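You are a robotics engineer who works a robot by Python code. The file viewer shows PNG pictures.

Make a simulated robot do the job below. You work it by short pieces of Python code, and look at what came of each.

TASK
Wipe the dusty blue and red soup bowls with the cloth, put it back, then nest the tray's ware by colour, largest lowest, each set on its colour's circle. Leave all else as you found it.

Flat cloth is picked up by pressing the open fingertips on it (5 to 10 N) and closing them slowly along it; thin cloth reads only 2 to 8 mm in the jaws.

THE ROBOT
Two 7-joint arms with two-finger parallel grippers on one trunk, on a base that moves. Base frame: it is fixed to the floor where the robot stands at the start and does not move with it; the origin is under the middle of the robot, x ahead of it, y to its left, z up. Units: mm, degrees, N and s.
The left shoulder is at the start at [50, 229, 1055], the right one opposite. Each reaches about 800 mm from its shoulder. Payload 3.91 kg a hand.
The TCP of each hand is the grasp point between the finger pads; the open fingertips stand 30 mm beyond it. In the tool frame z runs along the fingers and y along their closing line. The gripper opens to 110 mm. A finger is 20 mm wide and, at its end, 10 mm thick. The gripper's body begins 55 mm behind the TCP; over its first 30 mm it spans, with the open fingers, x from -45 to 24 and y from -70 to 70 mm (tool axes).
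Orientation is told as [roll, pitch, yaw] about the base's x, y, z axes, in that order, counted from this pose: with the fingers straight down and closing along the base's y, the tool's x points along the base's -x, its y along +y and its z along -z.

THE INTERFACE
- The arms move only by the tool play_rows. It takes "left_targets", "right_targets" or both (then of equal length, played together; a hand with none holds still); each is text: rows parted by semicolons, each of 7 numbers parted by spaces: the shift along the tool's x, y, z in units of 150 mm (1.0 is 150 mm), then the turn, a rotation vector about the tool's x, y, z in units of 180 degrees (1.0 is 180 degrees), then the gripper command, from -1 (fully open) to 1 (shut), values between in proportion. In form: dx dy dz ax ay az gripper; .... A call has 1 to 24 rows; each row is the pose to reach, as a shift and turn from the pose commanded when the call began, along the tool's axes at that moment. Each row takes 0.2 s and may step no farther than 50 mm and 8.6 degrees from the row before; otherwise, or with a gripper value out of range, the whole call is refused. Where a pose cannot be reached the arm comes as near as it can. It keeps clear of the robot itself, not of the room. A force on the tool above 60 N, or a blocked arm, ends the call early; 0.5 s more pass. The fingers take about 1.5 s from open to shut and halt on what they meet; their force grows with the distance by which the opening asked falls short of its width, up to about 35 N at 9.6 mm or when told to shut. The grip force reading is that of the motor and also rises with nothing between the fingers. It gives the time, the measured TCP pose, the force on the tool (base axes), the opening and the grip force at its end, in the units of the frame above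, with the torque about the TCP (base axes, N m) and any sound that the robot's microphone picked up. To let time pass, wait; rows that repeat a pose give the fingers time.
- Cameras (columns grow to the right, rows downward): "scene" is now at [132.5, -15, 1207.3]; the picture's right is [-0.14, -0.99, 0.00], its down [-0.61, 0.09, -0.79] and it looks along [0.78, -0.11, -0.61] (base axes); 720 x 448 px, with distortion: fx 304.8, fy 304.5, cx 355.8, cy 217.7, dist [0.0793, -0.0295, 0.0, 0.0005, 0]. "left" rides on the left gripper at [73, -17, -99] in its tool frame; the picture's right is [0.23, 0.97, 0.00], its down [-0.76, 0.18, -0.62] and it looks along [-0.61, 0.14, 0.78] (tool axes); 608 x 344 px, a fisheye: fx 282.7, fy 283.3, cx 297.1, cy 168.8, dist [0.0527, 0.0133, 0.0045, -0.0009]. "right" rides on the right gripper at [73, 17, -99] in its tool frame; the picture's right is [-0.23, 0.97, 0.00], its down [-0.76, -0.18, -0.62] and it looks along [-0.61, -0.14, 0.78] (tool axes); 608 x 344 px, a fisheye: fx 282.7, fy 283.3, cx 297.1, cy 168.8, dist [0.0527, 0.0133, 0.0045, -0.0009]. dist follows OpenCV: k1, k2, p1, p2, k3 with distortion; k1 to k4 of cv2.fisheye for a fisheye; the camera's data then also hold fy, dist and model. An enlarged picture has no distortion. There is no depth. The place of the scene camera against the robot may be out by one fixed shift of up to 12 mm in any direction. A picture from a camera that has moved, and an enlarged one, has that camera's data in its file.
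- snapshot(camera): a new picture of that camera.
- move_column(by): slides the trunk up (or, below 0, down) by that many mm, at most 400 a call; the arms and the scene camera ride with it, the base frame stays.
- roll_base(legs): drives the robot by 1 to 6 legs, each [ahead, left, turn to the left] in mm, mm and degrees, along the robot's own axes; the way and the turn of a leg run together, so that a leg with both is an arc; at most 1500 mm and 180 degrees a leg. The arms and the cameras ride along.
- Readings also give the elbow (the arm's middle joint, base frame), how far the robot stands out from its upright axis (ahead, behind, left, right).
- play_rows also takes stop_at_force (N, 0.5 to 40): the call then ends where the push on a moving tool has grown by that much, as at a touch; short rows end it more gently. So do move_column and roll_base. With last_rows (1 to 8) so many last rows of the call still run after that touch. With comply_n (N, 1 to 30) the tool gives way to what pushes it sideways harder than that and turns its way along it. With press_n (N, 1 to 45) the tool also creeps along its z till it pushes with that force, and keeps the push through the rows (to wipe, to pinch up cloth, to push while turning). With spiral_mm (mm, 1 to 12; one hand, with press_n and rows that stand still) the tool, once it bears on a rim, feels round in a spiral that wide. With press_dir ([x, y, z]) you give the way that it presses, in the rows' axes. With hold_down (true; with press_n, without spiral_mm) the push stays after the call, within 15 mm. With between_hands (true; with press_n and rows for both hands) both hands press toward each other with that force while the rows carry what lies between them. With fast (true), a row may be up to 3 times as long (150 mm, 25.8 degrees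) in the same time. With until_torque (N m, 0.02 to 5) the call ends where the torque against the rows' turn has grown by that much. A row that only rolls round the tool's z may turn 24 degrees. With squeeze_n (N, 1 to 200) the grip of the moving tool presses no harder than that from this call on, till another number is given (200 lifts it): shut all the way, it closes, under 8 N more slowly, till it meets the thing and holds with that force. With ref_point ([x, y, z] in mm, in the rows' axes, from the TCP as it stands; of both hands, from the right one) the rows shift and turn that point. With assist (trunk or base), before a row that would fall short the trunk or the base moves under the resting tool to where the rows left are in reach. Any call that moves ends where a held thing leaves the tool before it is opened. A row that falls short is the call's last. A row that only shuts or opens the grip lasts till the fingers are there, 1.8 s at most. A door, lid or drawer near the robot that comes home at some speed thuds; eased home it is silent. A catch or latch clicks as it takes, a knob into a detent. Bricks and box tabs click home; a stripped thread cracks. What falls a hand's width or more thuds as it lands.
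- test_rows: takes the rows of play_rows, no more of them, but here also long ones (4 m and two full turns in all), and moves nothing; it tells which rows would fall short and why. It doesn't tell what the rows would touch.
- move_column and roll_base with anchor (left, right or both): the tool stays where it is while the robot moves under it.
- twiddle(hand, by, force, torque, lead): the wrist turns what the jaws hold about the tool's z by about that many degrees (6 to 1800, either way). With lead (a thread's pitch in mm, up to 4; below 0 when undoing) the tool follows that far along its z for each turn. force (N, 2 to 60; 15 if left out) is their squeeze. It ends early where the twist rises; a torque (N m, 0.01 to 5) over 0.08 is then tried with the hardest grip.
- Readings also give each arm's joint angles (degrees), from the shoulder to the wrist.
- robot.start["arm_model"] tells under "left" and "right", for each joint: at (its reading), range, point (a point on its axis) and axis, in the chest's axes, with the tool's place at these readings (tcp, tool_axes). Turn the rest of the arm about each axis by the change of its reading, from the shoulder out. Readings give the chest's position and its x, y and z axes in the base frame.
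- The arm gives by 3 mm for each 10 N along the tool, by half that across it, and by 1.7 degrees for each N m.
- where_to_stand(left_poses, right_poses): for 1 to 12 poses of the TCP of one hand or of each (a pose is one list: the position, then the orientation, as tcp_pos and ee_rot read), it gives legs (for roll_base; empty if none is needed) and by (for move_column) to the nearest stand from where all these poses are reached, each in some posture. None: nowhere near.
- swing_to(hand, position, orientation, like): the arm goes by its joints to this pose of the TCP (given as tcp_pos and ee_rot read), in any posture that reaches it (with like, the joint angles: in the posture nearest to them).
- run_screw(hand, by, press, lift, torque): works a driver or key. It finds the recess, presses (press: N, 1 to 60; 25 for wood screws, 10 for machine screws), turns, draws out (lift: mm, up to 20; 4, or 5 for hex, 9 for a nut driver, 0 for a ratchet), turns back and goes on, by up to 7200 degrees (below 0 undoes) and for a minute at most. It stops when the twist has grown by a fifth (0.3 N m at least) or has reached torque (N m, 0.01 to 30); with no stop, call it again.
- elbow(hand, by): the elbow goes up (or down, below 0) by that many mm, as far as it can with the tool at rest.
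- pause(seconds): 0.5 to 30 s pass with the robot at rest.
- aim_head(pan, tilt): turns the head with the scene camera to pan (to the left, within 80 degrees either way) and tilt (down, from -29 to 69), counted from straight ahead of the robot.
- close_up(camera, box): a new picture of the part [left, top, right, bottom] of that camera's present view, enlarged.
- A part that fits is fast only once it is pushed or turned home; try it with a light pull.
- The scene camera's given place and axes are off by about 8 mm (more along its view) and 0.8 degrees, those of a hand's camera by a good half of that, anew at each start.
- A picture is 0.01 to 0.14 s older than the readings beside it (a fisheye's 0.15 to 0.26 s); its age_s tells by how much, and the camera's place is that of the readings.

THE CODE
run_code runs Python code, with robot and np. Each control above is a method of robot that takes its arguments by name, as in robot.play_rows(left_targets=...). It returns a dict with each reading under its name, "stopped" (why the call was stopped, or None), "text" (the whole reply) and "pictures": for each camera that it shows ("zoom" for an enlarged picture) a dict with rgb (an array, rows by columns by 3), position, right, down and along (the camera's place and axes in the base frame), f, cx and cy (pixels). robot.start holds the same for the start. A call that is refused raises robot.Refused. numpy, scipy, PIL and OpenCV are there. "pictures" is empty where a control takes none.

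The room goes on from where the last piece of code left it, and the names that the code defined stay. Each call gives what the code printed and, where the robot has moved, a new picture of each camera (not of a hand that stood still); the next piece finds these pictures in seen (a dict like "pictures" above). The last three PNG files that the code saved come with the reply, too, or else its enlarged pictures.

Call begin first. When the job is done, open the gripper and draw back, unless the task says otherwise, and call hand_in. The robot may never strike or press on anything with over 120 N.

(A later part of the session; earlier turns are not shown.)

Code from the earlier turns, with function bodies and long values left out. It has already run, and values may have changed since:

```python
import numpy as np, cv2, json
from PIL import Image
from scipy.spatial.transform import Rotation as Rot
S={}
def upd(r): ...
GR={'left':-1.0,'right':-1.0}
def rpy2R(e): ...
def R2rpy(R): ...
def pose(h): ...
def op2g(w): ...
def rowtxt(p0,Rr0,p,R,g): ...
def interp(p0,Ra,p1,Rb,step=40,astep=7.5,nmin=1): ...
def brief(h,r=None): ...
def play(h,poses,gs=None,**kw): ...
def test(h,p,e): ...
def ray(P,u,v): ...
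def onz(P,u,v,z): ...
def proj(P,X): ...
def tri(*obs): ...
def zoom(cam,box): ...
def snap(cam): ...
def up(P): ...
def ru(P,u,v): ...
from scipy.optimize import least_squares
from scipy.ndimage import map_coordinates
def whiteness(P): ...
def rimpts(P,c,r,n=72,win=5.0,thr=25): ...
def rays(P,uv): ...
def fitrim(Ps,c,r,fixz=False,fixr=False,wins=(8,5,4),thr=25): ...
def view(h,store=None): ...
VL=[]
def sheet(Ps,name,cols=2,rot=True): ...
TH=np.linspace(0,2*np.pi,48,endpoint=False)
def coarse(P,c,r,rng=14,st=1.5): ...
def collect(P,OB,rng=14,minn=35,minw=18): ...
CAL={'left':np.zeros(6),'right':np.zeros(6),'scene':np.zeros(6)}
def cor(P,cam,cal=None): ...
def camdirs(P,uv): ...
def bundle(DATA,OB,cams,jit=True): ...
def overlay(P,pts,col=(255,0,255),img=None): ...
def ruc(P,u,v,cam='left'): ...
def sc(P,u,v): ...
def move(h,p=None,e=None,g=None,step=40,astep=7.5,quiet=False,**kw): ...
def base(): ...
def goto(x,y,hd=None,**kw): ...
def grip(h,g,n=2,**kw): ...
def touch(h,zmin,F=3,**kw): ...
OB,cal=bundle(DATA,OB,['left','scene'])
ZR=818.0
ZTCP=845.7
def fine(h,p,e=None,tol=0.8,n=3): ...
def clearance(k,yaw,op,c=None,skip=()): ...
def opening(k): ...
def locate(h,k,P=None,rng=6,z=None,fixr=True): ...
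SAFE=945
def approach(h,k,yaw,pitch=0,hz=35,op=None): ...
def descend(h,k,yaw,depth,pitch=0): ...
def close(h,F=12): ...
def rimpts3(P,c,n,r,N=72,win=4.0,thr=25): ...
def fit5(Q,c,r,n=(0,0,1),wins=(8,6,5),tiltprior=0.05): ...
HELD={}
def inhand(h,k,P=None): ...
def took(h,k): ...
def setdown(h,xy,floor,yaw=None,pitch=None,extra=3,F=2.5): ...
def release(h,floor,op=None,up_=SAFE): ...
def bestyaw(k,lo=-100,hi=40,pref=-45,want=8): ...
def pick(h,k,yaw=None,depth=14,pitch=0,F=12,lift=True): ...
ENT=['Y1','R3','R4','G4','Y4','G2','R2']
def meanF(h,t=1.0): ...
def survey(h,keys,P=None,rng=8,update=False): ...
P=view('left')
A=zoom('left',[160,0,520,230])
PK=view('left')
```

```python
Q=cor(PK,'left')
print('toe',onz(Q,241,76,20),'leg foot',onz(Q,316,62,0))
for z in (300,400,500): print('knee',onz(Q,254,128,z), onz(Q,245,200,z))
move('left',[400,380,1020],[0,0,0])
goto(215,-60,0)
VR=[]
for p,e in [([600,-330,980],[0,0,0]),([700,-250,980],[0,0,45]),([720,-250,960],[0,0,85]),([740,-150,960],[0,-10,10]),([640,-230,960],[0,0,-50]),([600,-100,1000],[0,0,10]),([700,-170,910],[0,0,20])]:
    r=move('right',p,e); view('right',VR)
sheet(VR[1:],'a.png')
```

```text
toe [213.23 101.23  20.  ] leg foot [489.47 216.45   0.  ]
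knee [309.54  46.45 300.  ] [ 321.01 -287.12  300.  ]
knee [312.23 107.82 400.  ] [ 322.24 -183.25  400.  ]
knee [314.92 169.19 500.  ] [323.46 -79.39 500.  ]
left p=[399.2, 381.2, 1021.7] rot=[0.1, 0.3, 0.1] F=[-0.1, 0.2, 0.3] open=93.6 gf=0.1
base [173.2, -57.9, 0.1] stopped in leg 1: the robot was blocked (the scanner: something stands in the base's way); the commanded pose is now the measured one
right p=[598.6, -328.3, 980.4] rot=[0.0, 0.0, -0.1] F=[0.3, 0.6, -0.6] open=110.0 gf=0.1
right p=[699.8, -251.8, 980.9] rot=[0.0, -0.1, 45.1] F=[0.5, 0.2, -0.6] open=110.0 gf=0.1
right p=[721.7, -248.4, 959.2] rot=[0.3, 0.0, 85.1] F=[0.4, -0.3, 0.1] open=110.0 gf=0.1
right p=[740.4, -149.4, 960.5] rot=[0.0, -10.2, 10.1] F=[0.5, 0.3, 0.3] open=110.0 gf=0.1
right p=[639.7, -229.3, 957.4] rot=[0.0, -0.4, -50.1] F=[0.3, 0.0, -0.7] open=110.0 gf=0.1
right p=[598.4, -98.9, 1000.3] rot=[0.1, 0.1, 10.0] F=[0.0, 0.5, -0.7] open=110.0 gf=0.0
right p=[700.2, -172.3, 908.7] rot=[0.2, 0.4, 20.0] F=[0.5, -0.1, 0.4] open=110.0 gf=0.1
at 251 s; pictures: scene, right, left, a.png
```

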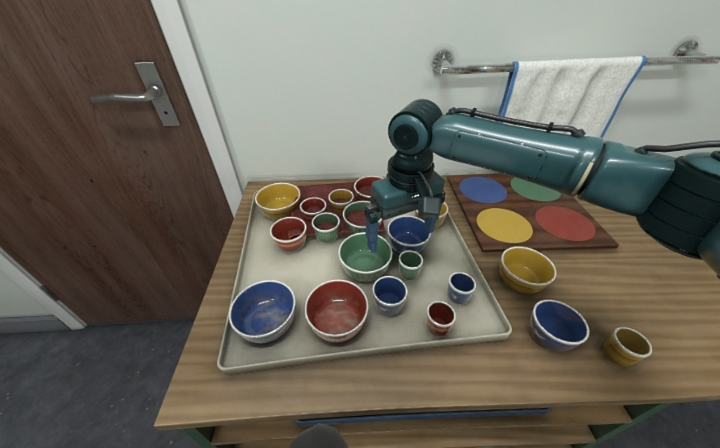

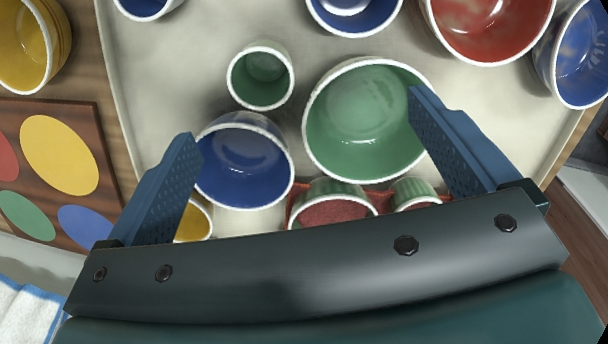

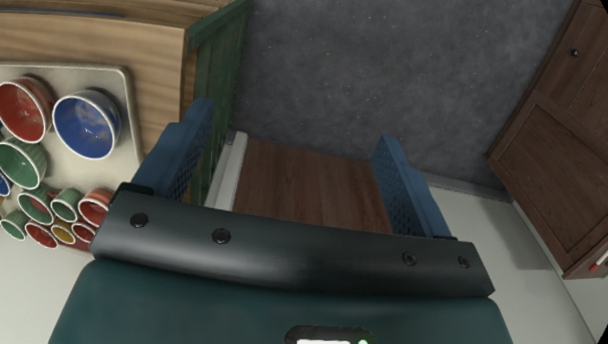

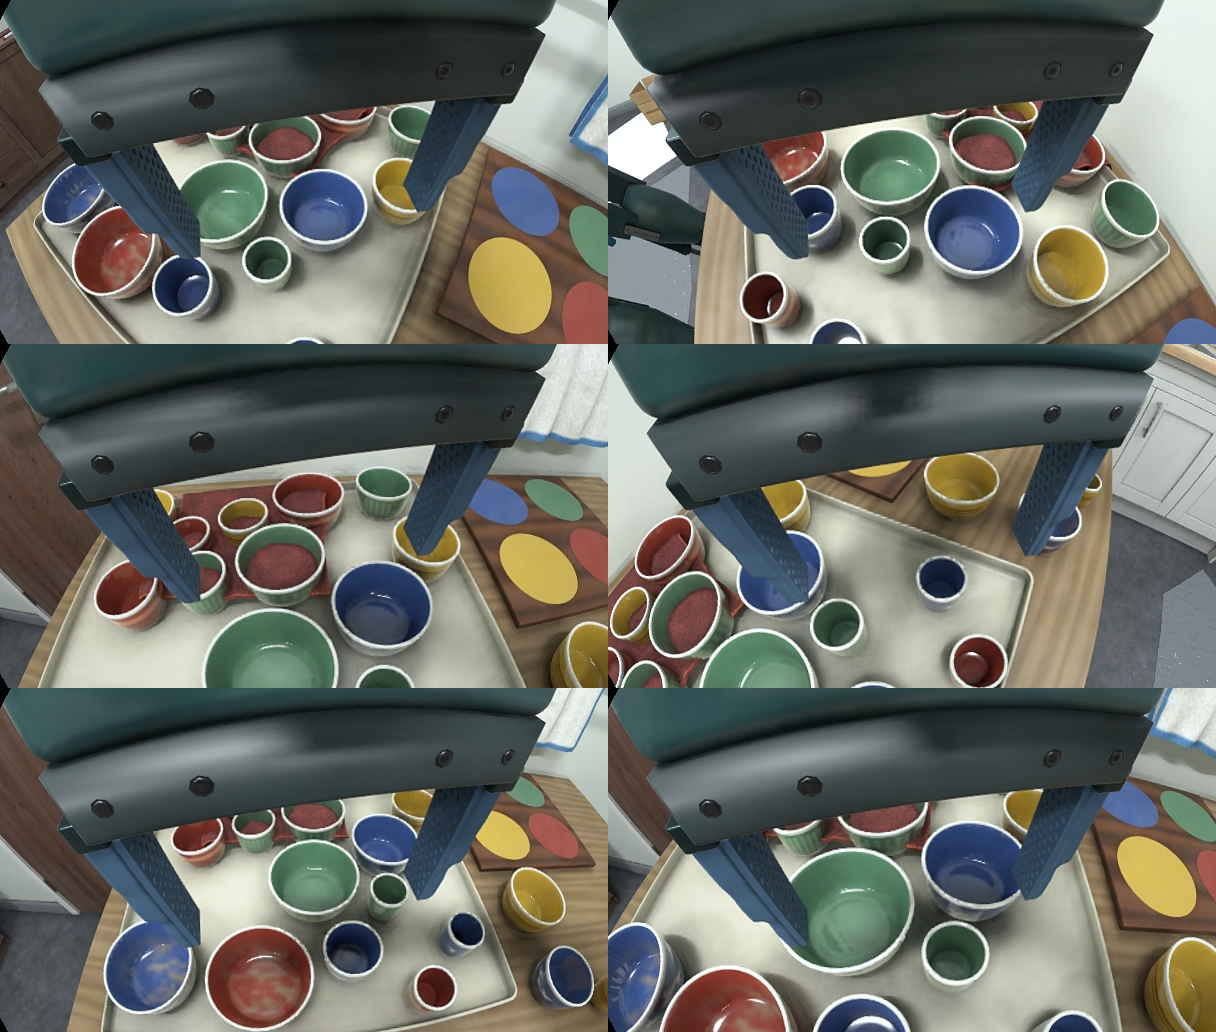

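```python
def bundle2(DATA,OB,cam):
    keys=sorted({k for _,P,o in DATA for k in o}); obs=[]
    for i,(_,P,o) in enumerate(DATA):
        for k,(uv,y) in o.items(): obs.append((i,keys.index(k),camdirs(P,uv[::3])))
    nk=len(keys); xy0=np.array([OB[k][:2] for k in keys])
    def res(q):
        xy=q[:2*nk].reshape(nk,2); cal=q[2*nk:2*nk+6]; J=q[2*nk+6:].reshape(-1,6); out=[];Cs=[]
        for i,(_,P,o) in enumerate(DATA):
            Q=cor(P,cam,cal+J[i]); Cs.append((Q['position'],np.stack([Q['right'],Q['down'],Q['along']],0)))
        for i,k,d in obs:
            O,B=Cs[i]; D=d@B; o=OB[keys[k]]
            X=O+D*((o[2]-O[2])/D[:,2])[:,None]; out.append((np.hypot(X[:,0]-xy[k,0],X[:,1]-xy[k,1])-o[3])/0.6)
        out.append(cal/np.array([5,5,8,.5,.5,.5])); out.append((J/np.array([.7,.7,.7,.1,.1,.1])).ravel()); out.append((xy-xy0).ravel()/4)
        return np.concatenate(out)
    s=least_squares(res,np.concatenate([xy0.ravel(),CAL[cam],np.zeros(6*len(DATA))]),loss='soft_l1')
    xy=s.x[:2*nk].reshape(nk,2); print('res',np.median(abs(s.fun))*.6,'cal',s.x[2*nk:2*nk+6]); print(s.x[2*nk+6:].reshape(-1,6))
    for i,k in enumerate(keys): print(k,xy[i]-xy0[i],end='; ')
    return s.x[2*nk:2*nk+6],dict(zip(keys,xy))
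for it in range(2):
    DR=[('right',P,collect(cor(P,'right'),OB,rng=12 if it==0 else 6,minw=12)) for P in VR]
    print([len(d[2]) for d in DR])
    c,xy=bundle2(DR,OB,'right'); CAL['right']=c
for k in xy: OB[k][:2]=xy[k]
```

```text
[10, 9, 9, 10, 8, 13, 3]
res 0.18977777890704672 cal [-0.65  2.99  6.23  0.35  0.31 -0.42]
[[ 0.8  -0.41  0.75  0.   -0.06  0.04]
 [ 0.03 -0.09 -0.67  0.01  0.02  0.04]
 [ 0.02 -0.13  0.22 -0.12  0.13  0.  ]
 [-1.76 -0.23  0.02  0.02  0.03 -0.05]
 [ 0.06 -0.07  0.27 -0.03 -0.09 -0.08]
 [ 0.16  0.75  0.09  0.07 -0.03 -0.  ]
 [-0.16  0.49 -0.94  0.04  0.03  0.02]]
B1 [-0.7  -0.57]; B2 [-0.52  0.28]; B3 [0.48 1.29]; B4 [-0.38 -0.02]; B5 [-0.22  0.53]; G1 [-0.65  0.31]; G2 [0.02 0.8 ]; G3 [-0.81  0.97]; G4 [-0.7   0.38]; G5 [-0.41  0.37]; R1 [-0.35 -0.13]; R2 [-1.3   1.84]; R3 [-1.14  0.34]; R4 [-0.65  0.66]; R5 [-0.32  0.33]; Y2 [1.33 0.89]; Y3 [-0.59  0.98]; Y4 [-0.19  0.77]; Y5 [0.53 2.65]; [10, 9, 9, 10, 8, 13, 3]
res 0.19262696465610674 cal [-0.64  3.03  6.25  0.36  0.3  -0.42]
[[ 0.77 -0.39  0.75 -0.   -0.05  0.04]
 [ 0.01 -0.08 -0.64  0.01  0.03  0.05]
 [ 0.04 -0.15  0.22 -0.11  0.12  0.  ]
 [-1.71 -0.2  -0.01  0.02  0.03 -0.05]
 [ 0.04 -0.08  0.26 -0.04 -0.08 -0.08]
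 [ 0.18  0.73  0.11  0.06 -0.03 -0.  ]
 [-0.15  0.47 -0.93  0.04  0.02  0.02]]
B1 [-0.62 -0.6 ]; B2 [-0.5   0.28]; B3 [0.52 1.25]; B4 [-0.35 -0.05]; B5 [-0.17  0.51]; G1 [-0.65  0.3 ]; G2 [0.01 0.8 ]; G3 [-0.83  0.95]; G4 [-0.74  0.35]; G5 [-0.41  0.35]; R1 [-0.33 -0.17]; R2 [-1.33  1.91]; R3 [-1.15  0.32]; R4 [-0.68  0.63]; R5 [-0.29  0.3 ]; Y2 [1.4  0.84]; Y3 [-0.59  0.95]; Y4 [-0.22  0.76]; Y5 [0.59 2.59];
at 251 s; pictures: none, as the robot has not moved
```

```python
def park(h,k,xy,floor=760,yaw=None,pyaw=None,pitch=0,depth=14):
    if yaw is None:
        yaw,c=bestyaw(k,-40,100,15) if h=='right' else bestyaw(k,-100,40,-15); print(k,'yaw',yaw,'clear %.1f'%c)
        if c<3: return False
    if not pick(h,k,yaw,depth=depth,pitch=pitch): return False
    if not setdown(h,xy,floor,yaw=pyaw,extra=6): return False
    release(h,floor); return True
for k in ('B2','G5'): print(k,bestyaw(k,-40,100,15))
ok=park('right','G5',(600,-520),pyaw=0)
if ok: ok=park('right','B2',(690,-560),pyaw=-30)
```

```text
B2 (-7.0, 7.060652457527373)
G5 (32.0, 7.374966448560987)
G5 yaw 32.0 clear 7.4
G5 seen [ 703.39 -198.18  817.83   22.44] N 72 e 0.04 shift [-0.63  0.45 -0.39]
right p=[702.9, -198.1, 831.0] rot=[0.1, 0.1, 32.0] F=[0.5, 0.6, -0.3] open=46.7 gf=10.3
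in hand: offset(base) [  1.94   2.84 -18.4 ] tilt x,y [-11.3   -9.78] N 70 e 0.51
slipped?
at 262 s; pictures: scene, right
```

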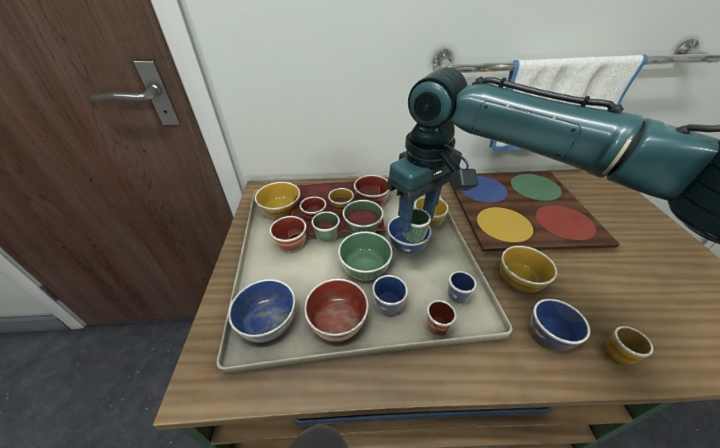

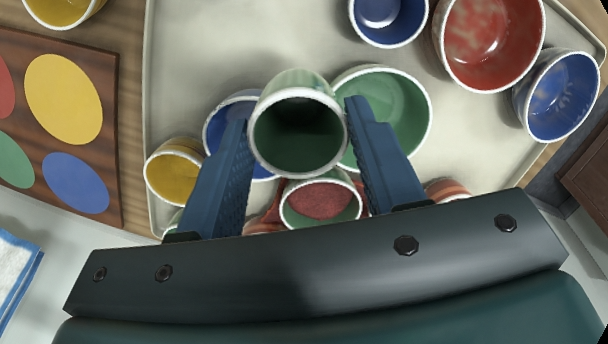

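```python
def circ3(c,n,r):
    n=np.array(n,float); a=np.cross(n,[0,1,0]); a/=np.linalg.norm(a); b=np.cross(n,a); return np.array(c)+r*(np.outer(np.cos(TH),a)+np.outer(np.sin(TH),b))
def handzoom(h,k):
    w=OB[k][3]*2.2+25; Z=zoom(h,[300-w,max(0,125-w),300+w,125+w]); Z['tcp']=pose(h); return Z
Z=handzoom('right','G5'); p,R=pose('right'); H=HELD['right']
im=overlay(cor(Z,'right'),circ3(p+R@H['c'],R@H['n'],OB['G5'][3]),(255,0,0)); Image.fromarray(im).save('a.png')
inhand('right','G5',Z)
```

```text
in hand: offset(base) [  2.61   3.27 -19.48] tilt x,y [-13.51 -10.5 ] N 69 e 0.59
at 262 s; pictures: a.png
```

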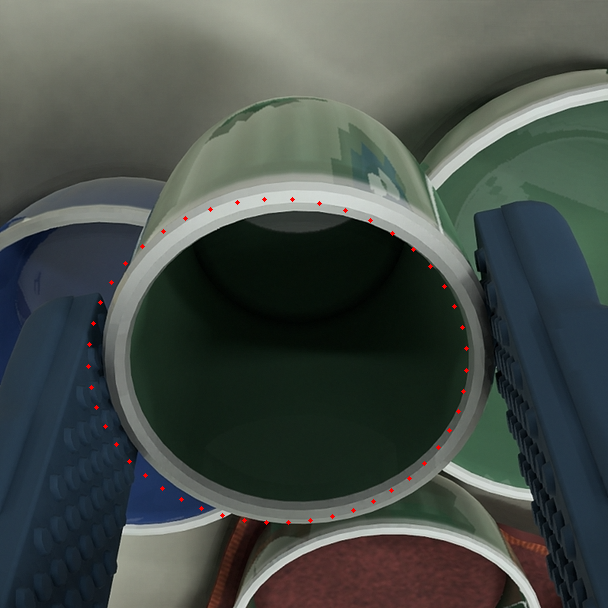

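```python
RHO=2.1
def inner_pts(P,c,n,r,N=72,win=5.0):
    W=whiteness(P); n=np.array(n,float)/np.linalg.norm(n); a=np.cross(n,[0,1,0]); a/=np.linalg.norm(a); b=np.cross(n,a)
    ds=np.linspace(-win,win,41)-RHO; out=[]
    for t in np.linspace(0,2*np.pi,N,endpoint=False):
        uv=proj(P,np.array(c)+np.outer(r+ds,np.cos(t)*a+np.sin(t)*b))
        if uv.min()<2 or uv[:,0].max()>W.shape[1]-3 or uv[:,1].max()>W.shape[0]-3: continue
        w=map_coordinates(W,[uv[:,1],uv[:,0]],order=1); g=np.convolve(np.gradient(w),[1,2,3,2,1],'same')/9
        if w.max()-w.min()<30: continue
        c_=[i for i in range(2,39) if g[i]>=g[i-1] and g[i]>=g[i+1] and g[i]>0.55*g.max()]
        if not c_: continue
        i=c_[0]; m=i+0.5*(g[i-1]-g[i+1])/(g[i-1]-2*g[i]+g[i+1]-1e-9)
        out.append([np.interp(m,np.arange(41),uv[:,0]),np.interp(m,np.arange(41),uv[:,1])])
    return np.array(out)
def fit5(Q,c,r,n=(0,0,1),wins=(6,4,3),tiltprior=0.05,fix=()):
    x=np.array([*c,n[0]/n[2],n[1]/n[2]],float); x0=x.copy(); N=0; e=9
    for win in wins:
        uv=inner_pts(Q,x[:3],[x[3],x[4],1],r,win=win)
        if len(uv)<12: break
        O,D=rays(Q,uv)
        def res(q):
            nn=np.array([q[3],q[4],1]); nn/=np.linalg.norm(nn); X=O+D*(((q[:3]-O)@nn)/(D@nn))[:,None]-q[:3]
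            rr=np.linalg.norm(X,axis=1); de=(D*X).sum(1)/rr; dn=D@nn
            return np.concatenate([(rr-r)*abs(dn)/np.hypot(dn,de)+RHO,tiltprior*np.degrees(q[3:]-x0[3:]),[100*(q[i]-x0[i]) for i in fix]])
        s=least_squares(res,x,loss='cauchy',f_scale=0.3); x=s.x; N=len(uv); e=float(np.median(abs(s.fun)))
    nn=np.array([x[3],x[4],1]); return x[:3],nn/np.linalg.norm(nn),N,e
def inhand(h,k,P=None):
    if P is None: upd(robot.pause(seconds=0.5)); P=handzoom(h,k)
    p,R=P['tcp']; ct,nt=HELD[h]['c'],HELD[h]['n']
    c,n,N,e=fit5(cor(P,h),p+R@ct,OB[k][3],R@nt)
    print('in hand: tool',R.T@(c-p),'expected',ct,'tilt x,y',np.degrees(n[:2]),'N',N,'e %.2f'%e)
    return R.T@(c-p),R.T@n,N,e
inhand('right','G5',Z); inhand('right','G5',view('right'))
for P in VL[:3]:
    for k in ('G2','R3','Y2'):
        pass
P=VR[3]
for k in ('G2','B2','G3'): print(k,OB[k],fit5(cor(P,'right'),OB[k][:3],OB[k][3]))
```

```text
in hand: tool [-0.76  2.29 14.57] expected [-0.4  -0.35 13.17] tilt x,y [-1.03 -0.24] N 72 e 0.04
in hand: tool [-0.35  2.14 14.23] expected [-0.4  -0.35 13.17] tilt x,y [-0.34  0.25] N 72 e 0.08
G2 [ 851.98 -115.12  817.89   46.52] (array([ 852.06, -113.36,  818.59]), array([-0., -0.,  1.]), 72, 0.10964757125200242)
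B2 [ 788.91 -212.2   817.89   46.52] (array([ 788.79, -210.24,  818.68]), array([0.  , 0.01, 1.  ]), 72, 0.10248176167649847)
G3 [ 975.75 -256.07  817.74   38.59] (array([ 979.93, -256.08,  815.29]), array([-0.01,  0.01,  1.  ]), 72, 0.19103382627556442)
at 263 s; pictures: scene
```

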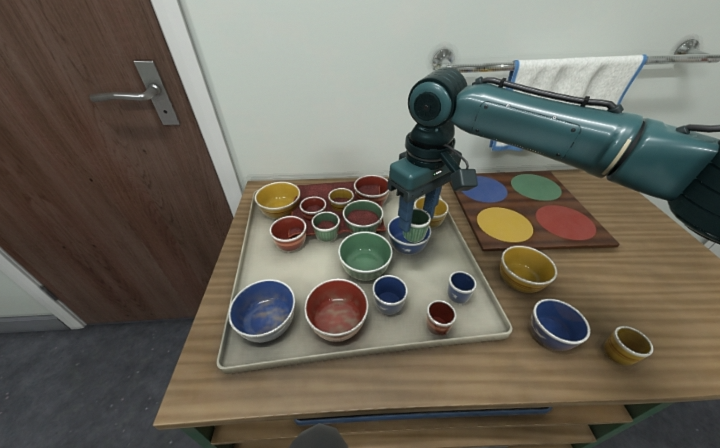

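```python
YB={'left':0.0,'right':2.0}   # where a centred piece is seen along the tool's y
def aimpt(h,k,yaw):
    a=np.radians(yaw); return OB[k][:2]-YB[h]*np.array([-np.sin(a),np.cos(a)])
def descend(h,k,yaw,depth,pitch=0):
    e=[0,pitch,yaw]; R1=rpy2R(e); zt=ZTCP+(OB[k][2]-ZR); c=aimpt(h,k,yaw)
    # the rim's grip point lies (30-depth) along the tool's z from the TCP
    G=np.array([*c,zt-30]); t=G-R1[:,2]*(30-depth)
    u=t+[0,0,depth+8+abs(np.sin(np.radians(pitch)))*10]
    move(h,u,e,quiet=True); fine(h,u,e)
    p,R=pose(h); r=play(h,interp(p,R,t,R1,step=5),stop_at_force=4)
    if r['stopped']: brief(h,r); return False
    fine(h,t,e); return True
def pick(h,k,yaw=None,depth=14,pitch=0,F=12,lift=True):
    if not approach(h,k,yaw,pitch): return False
    if not descend(h,k,yaw,depth,pitch): return False
    close(h,F); took(h,k)
    if abs(S[h+'_opening']-2*OB[k][3])>4: print('odd opening'); return False
    if lift:
        p,R=pose(h); move(h,p+[0,0,24],step=8,quiet=True); move(h,[p[0],p[1],max(SAFE,p[2]+90)],quiet=True)
        c,n,N,e=inhand(h,k)
        if N<30 or np.linalg.norm(c-HELD[h]['c'])>6: print('slipped?'); return False
        HELD[h]['cs']=c; HELD[h]['ns']=n
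    return True
ok=setdown('right',(600,-520),760,yaw=0,extra=6)
if ok: release('right',760); ok=park('right','B2',(690,-560),pyaw=-30)
```

```text
right p=[600.5, -519.7, 826.4] rot=[0.2, 0.1, 0.0] F=[0.9, 0.5, 0.4] open=47.1 gf=10.7 STOPPED: stopped in row 7 (right hand): the force on the tool changed by as much as was asked; the commanded pose now lies on the row's line, as far along as the tool got
expected z 826.6
G5 now [ 601.39 -517.23  813.6    22.39] 67 0.06
B2 yaw 83.0 clear 10.3
B2 seen [ 787.38 -214.1   817.89   45.95] N 67 e 0.07 shift [-1.54 -1.9  -0.57]
right p=[789.9, -214.7, 831.5] rot=[0.2, -0.4, 83.3] F=[-0.3, -0.2, 0.0] open=95.4 gf=10.0
in hand: tool [-1.99 -0.58 15.38] expected [-0.2   2.53 13.62] tilt x,y [-0.29 -0.7 ] N 72 e 0.03
right p=[689.0, -562.1, 827.7] rot=[0.5, -0.4, -29.8] F=[-0.3, 0.0, -0.8] open=95.4 gf=9.4 STOPPED: stopped in row 7 (right hand): the force on the tool changed by as much as was asked; the commanded pose now lies on the row's line, as far along as the tool got
expected z 827.1
B2 now [ 690.68 -561.85  813.6    45.87] 71 0.05
at 297 s; pictures: scene, right, 371_zoom.png
```

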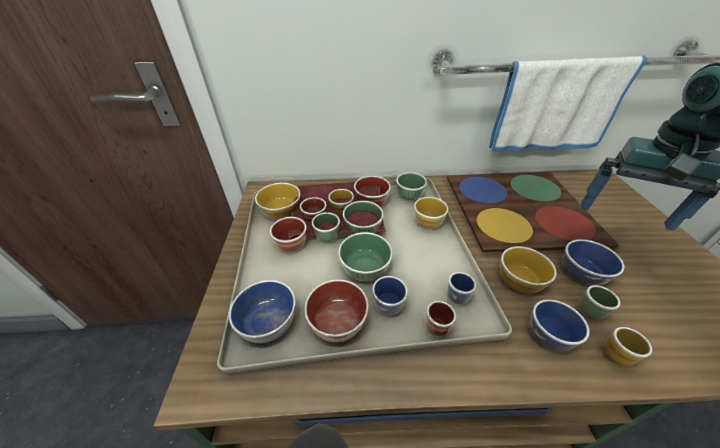

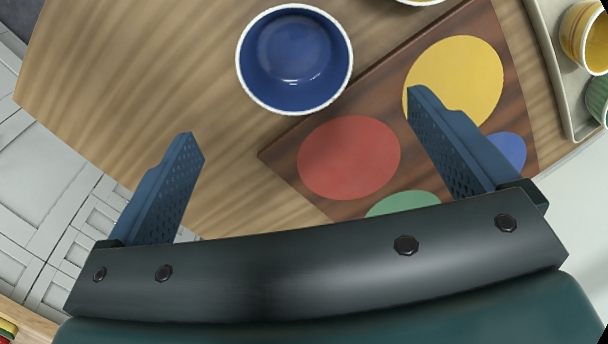

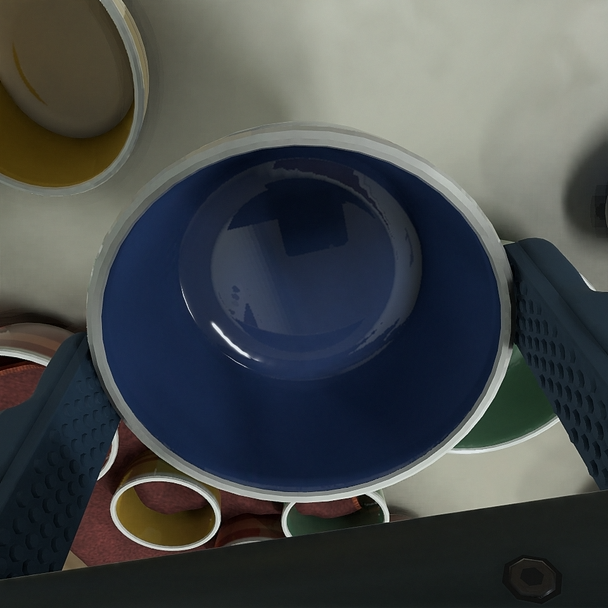

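```python
for h,V in (('left',VL),('right',VR+[Z])):
    for P in V:
        p,R=P['tcp']; print(h,R.T@(P['position']-p),(R.T@P['along']*1000).round(0),(R.T@P['right']*1000).round(0))
```

```text
left [ 71.82 -18.07 -99.22] [-607.  143.  782.] [231. 973.   1.]
left [ 73.42 -17.77 -99.08] [-607.  140.  782.] [226. 974.   1.]
left [ 72.32 -17.   -96.18] [-607.  142.  782.] [227. 974.  -2.]
left [ 73.91 -16.73 -98.13] [-607.  140.  782.] [225. 974.   0.]
left [ 72.83 -16.86 -97.89] [-607.  140.  782.] [227. 974.   2.]
left [ 73.57 -17.45 -98.65] [-607.  141.  782.] [226. 974.   0.]
left [ 73.1  -16.59 -97.8 ] [-608.  144.  781.] [229. 974.  -1.]
left [ 72.79 -15.28 -99.38] [-607.  142.  782.] [227. 974.  -1.]
left [ 73.51 -17.41 -99.21] [-606.  142.  782.] [226. 974.  -1.]
left [  73.19  -17.61 -100.51] [-607.  141.  782.] [228. 974.   1.]
left [ 73.12 -17.13 -98.59] [-607.  142.  782.] [225. 974.  -2.]
left [ 73.24 -15.92 -99.26] [-607.  141.  782.] [227. 974.   1.]
left [ 73.58 -17.58 -98.26] [-607.  142.  782.] [227. 974.   0.]
left [ 73.16 -18.31 -96.79] [-607.  143.  782.] [227. 974.  -2.]
right [ 72.5   18.07 -99.67] [-609. -141.  781.] [-227.  974.   -1.]
right [ 71.8   16.75 -97.93] [-609. -141.  781.] [-228.  974.   -1.]
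right [ 71.97  17.54 -99.14] [-607. -142.  782.] [-228.  974.   -1.]
right [ 72.59  20.05 -98.31] [-606. -144.  782.] [-228.  974.    2.]
right [ 73.83  17.39 -99.42] [-607. -142.  782.] [-230.  973.   -1.]
right [ 73.35  17.45 -99.48] [-609. -143.  780.] [-228.  974.    0.]
right [ 72.46  16.86 -99.3 ] [-608. -141.  781.] [-228.  974.   -1.]
right [ 72.65  18.93 -99.04] [-606. -142.  783.] [-227.  974.    2.]
at 297 s; pictures: none, as the robot has not moved
```

```python
YB={'left':0.0,'right':0.0}
def _mount(s):
    al=np.array([-0.607,0.1415*s,0.782]); rt=np.array([0.227*s,0.974,0]); al/=np.linalg.norm(al); rt-=al*(rt@al); rt/=np.linalg.norm(rt)
    return np.array([73.,-17.*s,-99.]),np.stack([rt,np.cross(al,rt),al],1)
MOUNT={'left':_mount(1),'right':_mount(-1)}
EST={}
def meas(h): return np.array(S[h+'_tcp_pos'],float), rpy2R(S[h+'_ee_rot'])
def pose(h):
    m=meas(h)
    if h in EST and np.linalg.norm(EST[h][0]-m[0])<LOOSE[h] and Rot.from_matrix(EST[h][1].T@m[1]).magnitude()<np.radians(LOOSE[h]/3): return EST[h][0].copy(),EST[h][1].copy()
    EST[h]=m; return m
LOOSE={'left':4.5,'right':4.5}
def fuse(h,p,R,gain=0.3):
    m=meas(h); rv=Rot.from_matrix(R.T@m[1]).as_rotvec()
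    EST[h]=(p+gain*(m[0]-p),R@Rot.from_rotvec(gain*rv).as_matrix())
    if np.linalg.norm(p-m[0])>LOOSE[h]: EST[h]=m
def play(h,poses,gs=None,gain=0.3,**kw):
    p0,Ra=pose(h)
    if gs is None: gs=[GR[h]]*len(poses)
    txt='; '.join(rowtxt(p0,Ra,p,R,g) for (p,R),g in zip(poses,gs))
    r=upd(robot.play_rows(**{h+'_targets':txt},**kw)); GR[h]=gs[-1]
    if r['stopped'] or 'press_n' in kw or 'comply_n' in kw: EST[h]=meas(h)
    else: fuse(h,np.array(poses[-1][0],float),poses[-1][1],gain)
    return r
def attach(P,h):
    p,R=pose(h); t,A=MOUNT[h]; B=R@A
    P['position']=p+R@t; P['right'],P['down'],P['along']=B[:,0],B[:,1],B[:,2]; P['tcp']=(p,R); P['hand']=h; return P
def view(h,store=None):
    upd(robot.pause(seconds=0.5)); P=attach(snap(h),h)
    if store is not None: store.append(P)
    return P
def handzoom(h,k):
    w=OB[k][3]*2.2+25; return attach(zoom(h,[300-w,max(0,125-w),300+w,125+w]),h)
_goto=goto
def goto(*a,**k):
    r=_goto(*a,**k); EST.clear(); return r
def column(by):
    r=upd(robot.move_column(by=by)); EST.clear(); return r
def fine(h,p,e=None,tol=0.6,n=1):
    p=np.array(p,float); pn,Rn=pose(h); Rb=Rn if e is None else (rpy2R(e) if np.ndim(e)==1 else e)
    if np.linalg.norm(pn-p)>12: print('fine: far off'); return False
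    if np.linalg.norm(pn-p)>tol: play(h,[(p,Rb),(p,Rb)])
    return True
# side view of the big green bowl for its wall slope
move('right',[690,-220,SAFE],[0,0,15],g=op2g(40))
move('right',[700,-235,880],[0,-25,45]); P=view('right'); Z=attach(zoom('right',[170,0,470,200]),'right')
y,N,e=locate('right','G1',P); print(y,N,e)
im=Z['rgb'].copy(); Q=cor(Z,'right')
for dz,r_,col in ((0,54.4,(255,0,0)),(-15,53,(0,0,255)),(-30,50,(255,0,255)),(-48,38,(255,255,0))):
    im=overlay(Q,circ3(y[:3]+[0,0,dz],[0,0,1],r_),col,im)
Image.fromarray(im[::-1,::-1]).save('a.png')
```

```text
right p=[685.9, -216.6, 943.5] rot=[-0.4, 0.0, 15.1] F=[-1.2, 0.8, -0.1] open=76.4 gf=0.0
  !! SHORT by 5.5 mm 0.4 deg ["right joints allow a turn about the tool's z of: [130.0, -210.0]"]
right p=[701.2, -235.5, 879.5] rot=[0.0, -25.0, 45.0] F=[-0.3, -0.3, -0.5] open=46.3 gf=0.0
[ 729.56 -110.39  817.99   54.06] 54 0.15302537337183963
at 302 s; pictures: scene, right, a.png
```

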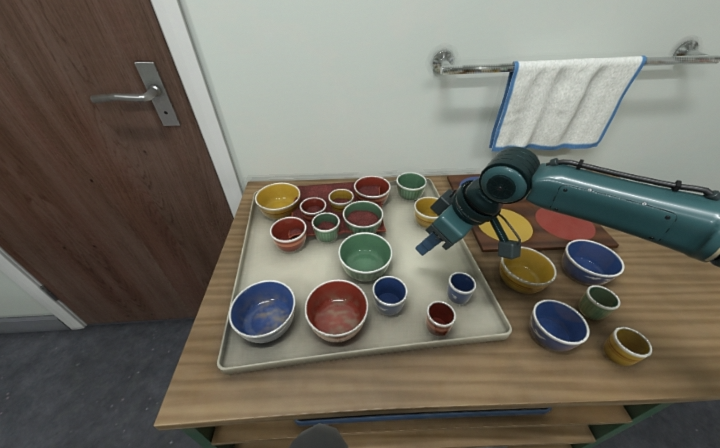

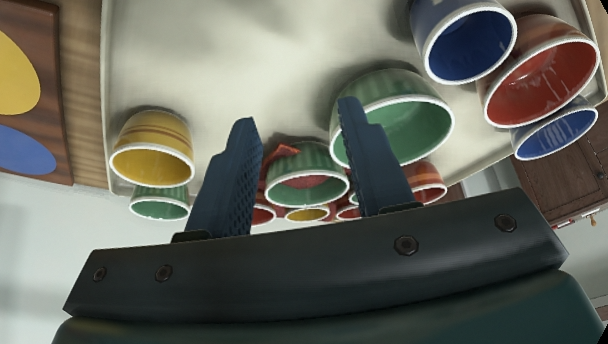

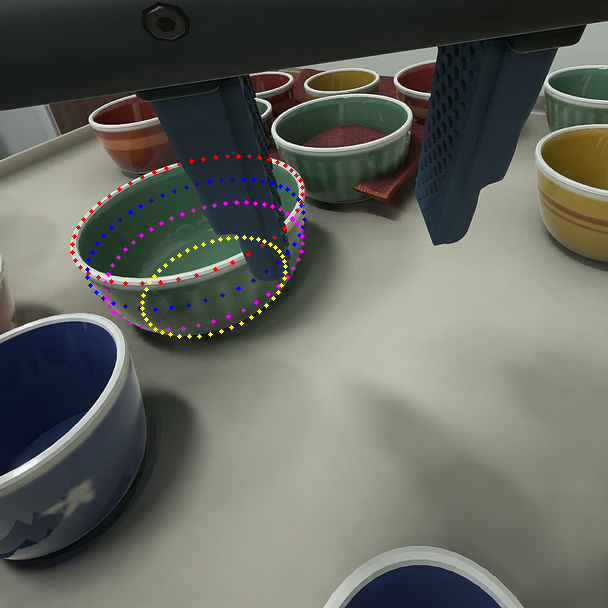

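```python
def rimpose(k,yaw,s,depth=20,pitch=0,lean=7,r=None):
    a=np.radians(yaw); ey=np.array([-np.sin(a),np.cos(a),0]); R=rpy2R([-s*lean,pitch,yaw])
    zt=ZTCP+(OB[k][2]-ZR); G=np.array([*OB[k][:2],zt-30])+s*(OB[k][3]-0.3 if r is None else r)*ey
    return G-R[:,2]*(30-depth),R
def rimpick(h,k,yaw,s,depth=20,pitch=0,op=24,F=25,lift=True,lean=7):
    t,R=rimpose(k,yaw,s,depth,pitch,lean); p,_=pose(h)
    if p[2]<SAFE-30: move(h,[p[0],p[1],SAFE],quiet=True)
    r=move(h,[t[0],t[1],SAFE-20],R,g=op2g(op),quiet=True)
    if r['err']>8: return False
    grip(h,op2g(op)); move(h,t+[0,0,depth+40],R,quiet=True)
    y,N,e=locate(h,k); print(k,'seen',y,N,'%.2f'%e,'shift',(y-OB[k])[[0,1,3]])
    if N<22 or e>0.5: print('poor fit'); return False
    OB[k][:2]=y[:2]; t,R=rimpose(k,yaw,s,depth,pitch,lean)
    ax=rpy2R([-s*lean,0,yaw])[:,2]
    move(h,t-ax*(depth+12),R,quiet=True); fine(h,t-ax*(depth+12),R)
    p,Rn=pose(h); r=play(h,interp(p,Rn,t,R,step=5),stop_at_force=4)
    if r['stopped']: brief(h,r); return False
    close(h,F); took(h,k)
    if lift:
        p,R=pose(h); move(h,p+[0,0,24],step=8,quiet=True); move(h,[p[0],p[1],SAFE],quiet=True)
        upd(robot.pause(seconds=0.5)); c,n,N,e=inhand(h,k,view(h)); HELD[h]['cs']=c; HELD[h]['ns']=n; brief(h)
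    return True
move('right',[700,-220,SAFE],[0,0,10])
rimpick('right','G1',10,-1)
```

```text
right p=[703.5, -221.2, 945.7] rot=[0.1, 0.2, 9.9] F=[-0.1, -0.1, -0.3] open=40.5 gf=0.0
G1 seen [ 732.38 -109.33  817.99   54.49] 50 0.12 shift [ 0.54 -0.46  0.05]
right p=[742.7, -162.8, 830.1] rot=[7.9, -0.2, 10.0] F=[-0.1, 1.4, 4.8] open=2.5 gf=27.0
right p=[743.5, -167.2, 939.9] rot=[6.8, -0.1, 10.0] F=[0.8, 0.6, -2.2] open=2.5 gf=21.0
  !! SHORT by 6.8 mm 0.8 deg ["right joints allow a turn about the tool's z of: [140.0, -200.0]"]
in hand: tool [-2.31 51.42 17.7 ] expected [ 0.92 52.27 19.48] tilt x,y [-0.76  4.38] N 57 e 0.07
right p=[743.1, -167.1, 939.8] rot=[7.0, -0.2, 10.0] F=[-0.2, -0.1, -2.0] open=2.5 gf=21.0
at 314 s; pictures: scene, right
```

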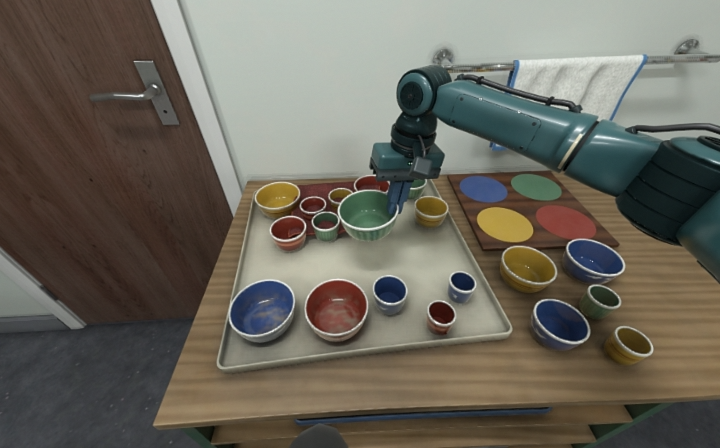

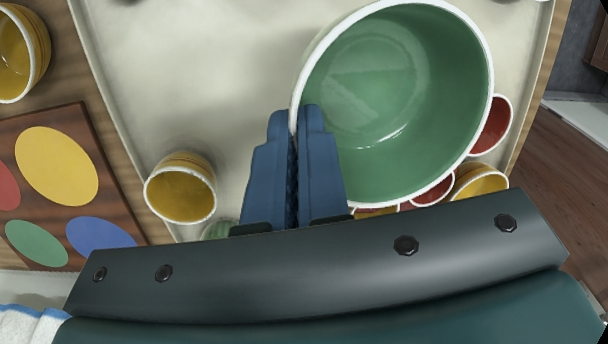

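```python
HRIM=52.1
def levelR(h,yaw=None):
    H=HELD[h]; R=H['R']; n=R@H.get('ns',H['n'])
    ax=np.cross(n,[0,0,1.]); R1=Rot.from_rotvec(ax/(np.linalg.norm(ax)+1e-12)*np.arccos(np.clip(n[2],-1,1))).as_matrix()@R
    if np.degrees(np.arccos(np.clip(n[2],-1,1)))<1.2: R1=R
    if yaw is not None: R1=Rot.from_euler('z',yaw-R2rpy(R1)[2],degrees=True).as_matrix()@R1
    return R1
def setdown(h,xy,floor,yaw=None,extra=6,F=2.5,zsafe=None):
    H=HELD[h]; R1=levelR(h,yaw); H['c']=H.get('cs',H['c']); zs=SAFE if zsafe is None else zsafe
    t=np.array([xy[0],xy[1],floor+HRIM])-R1@H['c']
    r=move(h,[t[0],t[1],zs],R1,quiet=True,step=30,astep=6)
    if r['err']>8 or r['stopped']: return False
    r=move(h,t+[0,0,12],R1,quiet=True,step=25)
    if r['err']>8 or r['stopped']: return False
    fine(h,t+[0,0,12],R1)
    p,R=pose(h); r=play(h,interp(p,R,t-[0,0,extra],R1,step=2.5),stop_at_force=F)
    print('set down: z',S[h+'_tcp_pos'][2],'expected %.1f'%t[2],'touch' if r['stopped'] else 'NO TOUCH',S[h+'_force'])
    return abs(S[h+'_tcp_pos'][2]-t[2])<5
if setdown('right',(570,-665),760,yaw=0): release('right',760,op=24)
```

```text
set down: z 821.2 expected 819.4 touch [0.3, 0.4, -1.0]
G1 now [ 570.61 -661.8   813.6    54.1 ] 54 0.08
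at 326 s; pictures: scene, right
```

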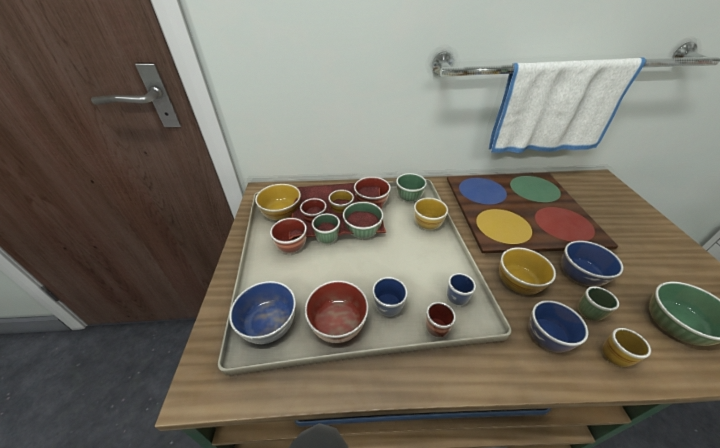

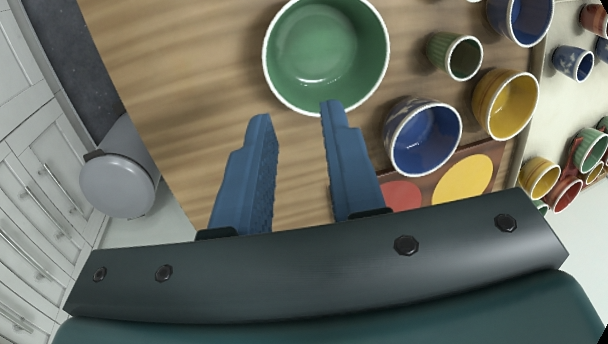

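```python
def scene_update(keys,box=None,rng=12,show=True,update=True,ref=()):
    Q0=cor(snap('scene'),'scene'); uv=proj(Q0,np.array([OB[k][:3] for k in keys]))
    if box is None: box=[max(0,uv[:,0].min()-45),max(0,uv[:,1].min()-35),min(720,uv[:,0].max()+45),min(448,uv[:,1].max()+45)]
    Z=zoom('scene',box); Q=cor(Z,'scene')
    for k in keys:
        c,w=coarse(Q,OB[k][:3],OB[k][3],rng,1.5); y,N,e=fitrim([Q],c,OB[k][3],fixz=True,wins=(6,5))
        good=N>25 and e<0.4 and abs(y[3]-OB[k][3])<1.2
        if show: print('   ',k,y[:2],'shift',(y-OB[k])[[0,1,3]],N,'%.2f'%e,'' if good else '?')
        if good and update: OB[k][:2]=y[:2]
    return Z
Z=scene_update(ENT+['B4','R1'],update=False)
move('right',[700,-300,SAFE+20],[0,-15,10])
ok=rimpick('right','G2',10,-1,depth=20,pitch=-27,F=35,lift=False,lean=3)
if ok:
    move('left',[620,200,1000],[0,-10,10])
    ok=rimpick('left','R3',12,1,depth=20,pitch=-18,F=35,lift=False,lean=3)
```

```text
Y1 [938.19  93.74] shift [ 0.42  0.15 -0.02] 72 0.09 
    R3 [813.51  56.86] shift [ 1.13 -0.17 -0.04] 72 0.11 
    R4 [891.91   3.86] shift [ 1.09 -0.26 -0.14] 72 0.05 
    G4 [830.52 -27.06] shift [ 1.   -0.1   0.01] 72 0.17 
    Y4 [922.45 -65.69] shift [ 0.61 -0.34 -0.07] 72 0.05 
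    G2 [ 852.29 -115.22] shift [ 0.32 -0.1  -0.15] 72 0.10 
    R2 [ 960.77 -149.48] shift [ 0.71 -0.49  0.07] 72 0.22 
    B4 [ 635.25 -145.25] shift [0.66 0.11 0.09] 72 0.05 
    R1 [610.27 -46.58] shift [0.62 0.23 0.03] 72 0.05 
right p=[701.5, -301.7, 966.7] rot=[0.4, -15.0, 9.7] F=[-0.2, -0.1, -0.5] open=23.6 gf=0.1
G2 seen [ 852.67 -116.11  817.89   45.92] 49 0.06 shift [ 0.69 -0.99 -0.6 ]
right p=[855.8, -159.2, 824.5] rot=[3.5, -27.3, 9.6] F=[-0.3, 1.5, 2.4] open=6.8 gf=35.2
left p=[620.8, 199.5, 1001.2] rot=[0.2, -9.9, 10.2] F=[0.1, 0.2, -0.5] open=93.6 gf=0.0
R3 seen [815.34  57.83 818.    38.68] 62 0.08 shift [2.96 0.79 0.09]
left p=[802.0, 95.0, 827.5] rot=[-3.5, -18.1, 12.1] F=[0.4, -2.1, 2.3] open=5.8 gf=34.9
at 344 s; pictures: scene, right, left, 414_zoom.png
```

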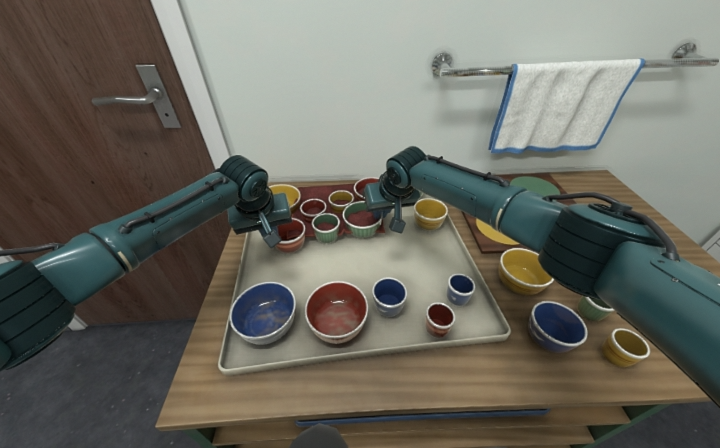

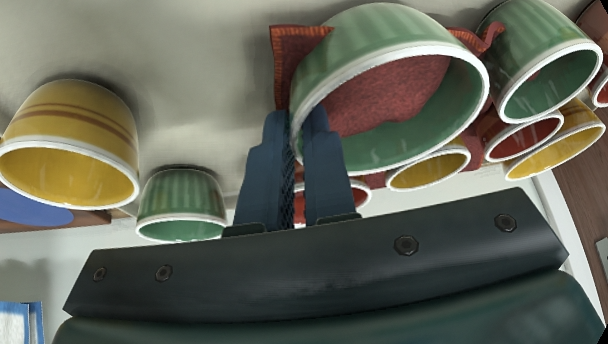

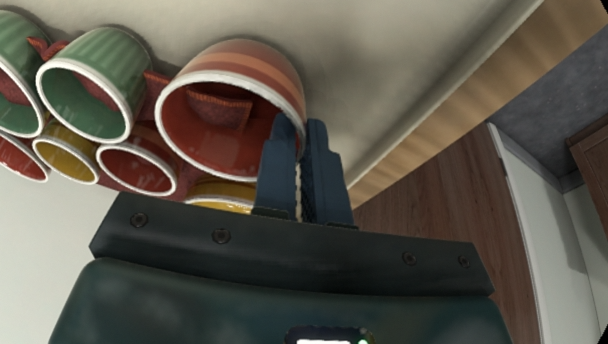

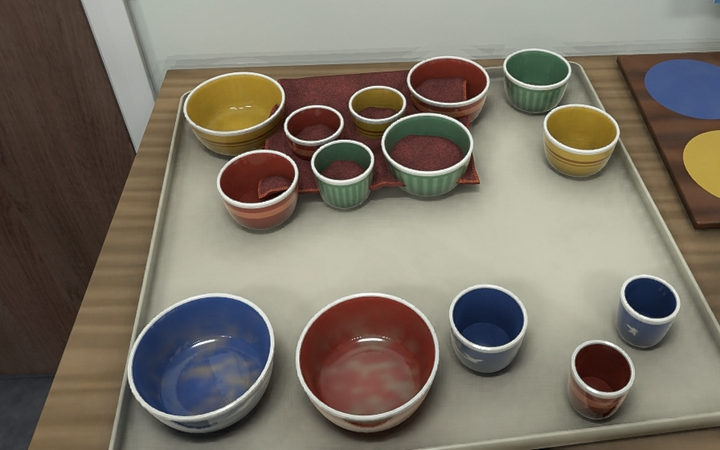

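```python
LOOSE={'left':9,'right':9}
def pull(h,d,n,st=4,Fmax=12,F0=None):
    d=np.array(d,float); d/=np.linalg.norm(d); o='right' if h=='left' else 'left'
    for i in range(n):
        p,R=pose(h); r=play(h,interp(p,R,p+d*st,R,step=2)+[(p+d*st,R)]*3,gain=0)
        F=np.array(S[h+'_force']); print(i,S[h+'_tcp_pos'],'F',F,'other',S[o+'_force'],'open',S[h+'_opening'],S[o+'_opening'],r['stopped'] or '')
        if r['stopped'] or np.linalg.norm(F)>Fmax: break
CB=[240,160,420,270]
ims=[zoom('scene',CB)]
pull('left',[-0.35,0.93,0.03],6)
ims.append(zoom('scene',CB)); sheet(ims,'a.png',cols=1,rot=False)
```

```text
0 [802.5, 97.0, 827.0] F [ 0.4 -3.8  0.7] other [0.7, 2.3, 3.9] open 5.8 6.4 
1 [800.2, 99.7, 827.0] F [ 2.8 -5.7  0.8] other [-0.6, 2.9, 2.5] open 5.1 6.4 
2 [800.0, 102.8, 827.3] F [ 3.5 -7.7  0.6] other [-0.6, 4.7, 2.0] open 5.1 6.4 
3 [798.4, 106.4, 826.2] F [ 3.  -9.1  0.1] other [-1.7, 6.8, 1.7] open 5.1 6.5 
4 [797.9, 108.2, 826.4] F [  3.6 -11.   -0.2] other [-1.5, 9.0, 0.6] open 5.1 6.5 
5 [795.5, 111.6, 826.9] F [  4.1 -13.   -0.3] other [-1.9, 11.6, 0.7] open 5.1 6.5
at 351 s; pictures: scene, right, left, a.png
```

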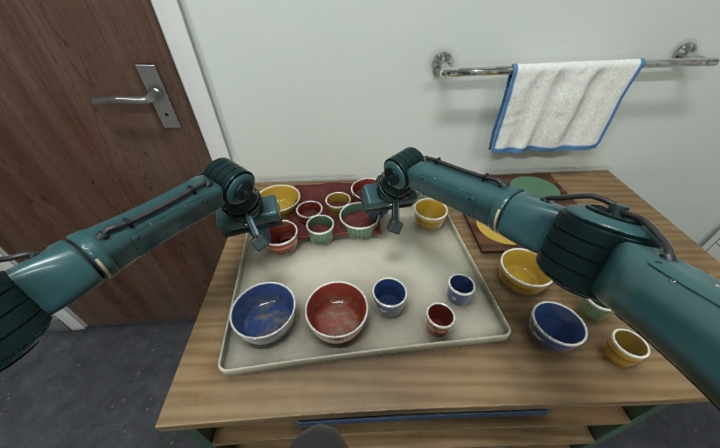

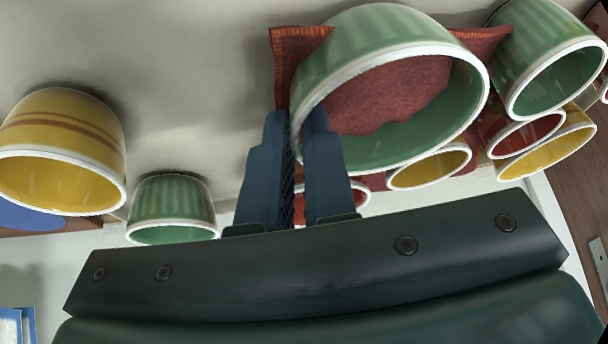

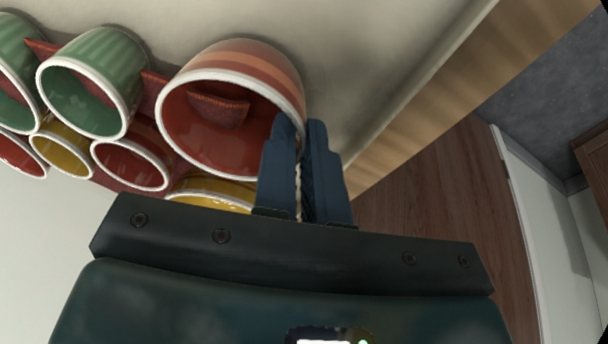

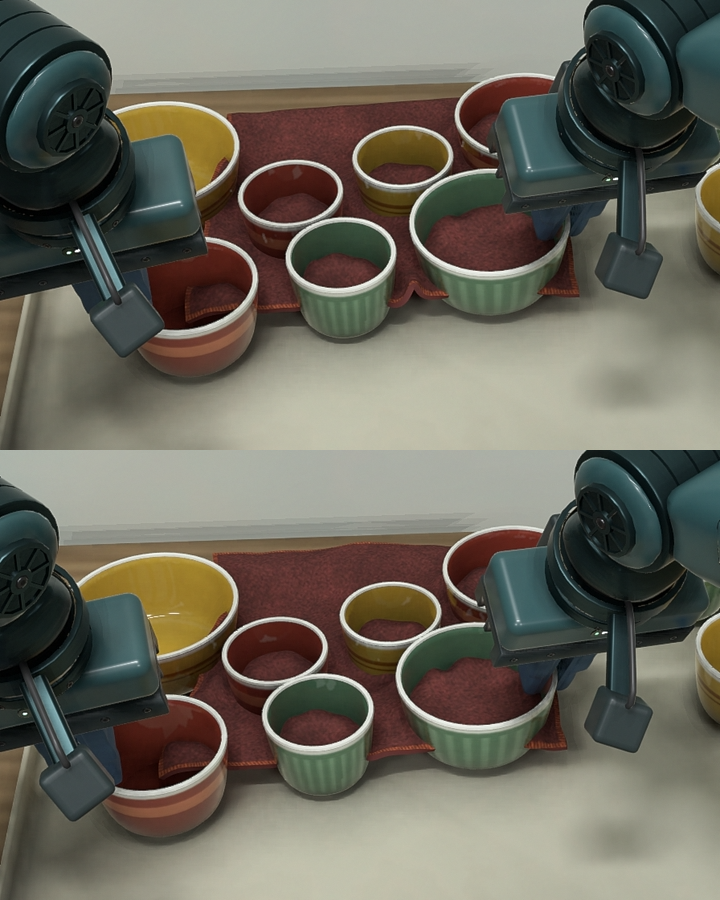

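```python
A=attach(zoom('left',[120,20,320,200]),'left'); B=attach(zoom('right',[260,0,520,200]),'right')
sheet([A,B],'a.png'); print(A['rgb'].shape,B['rgb'].shape, S['left_torque'],S['right_torque'],S['right_tcp_pos'],S['chest position'])
```

```text
(608, 608, 3) (608, 608, 3) [-0.46, -0.12, -0.19] [0.53, 0.08, 0.16] [854.9, -152.6, 824.2] [177.1, -53.1, 1159.1]
at 351 s; pictures: a.png
```

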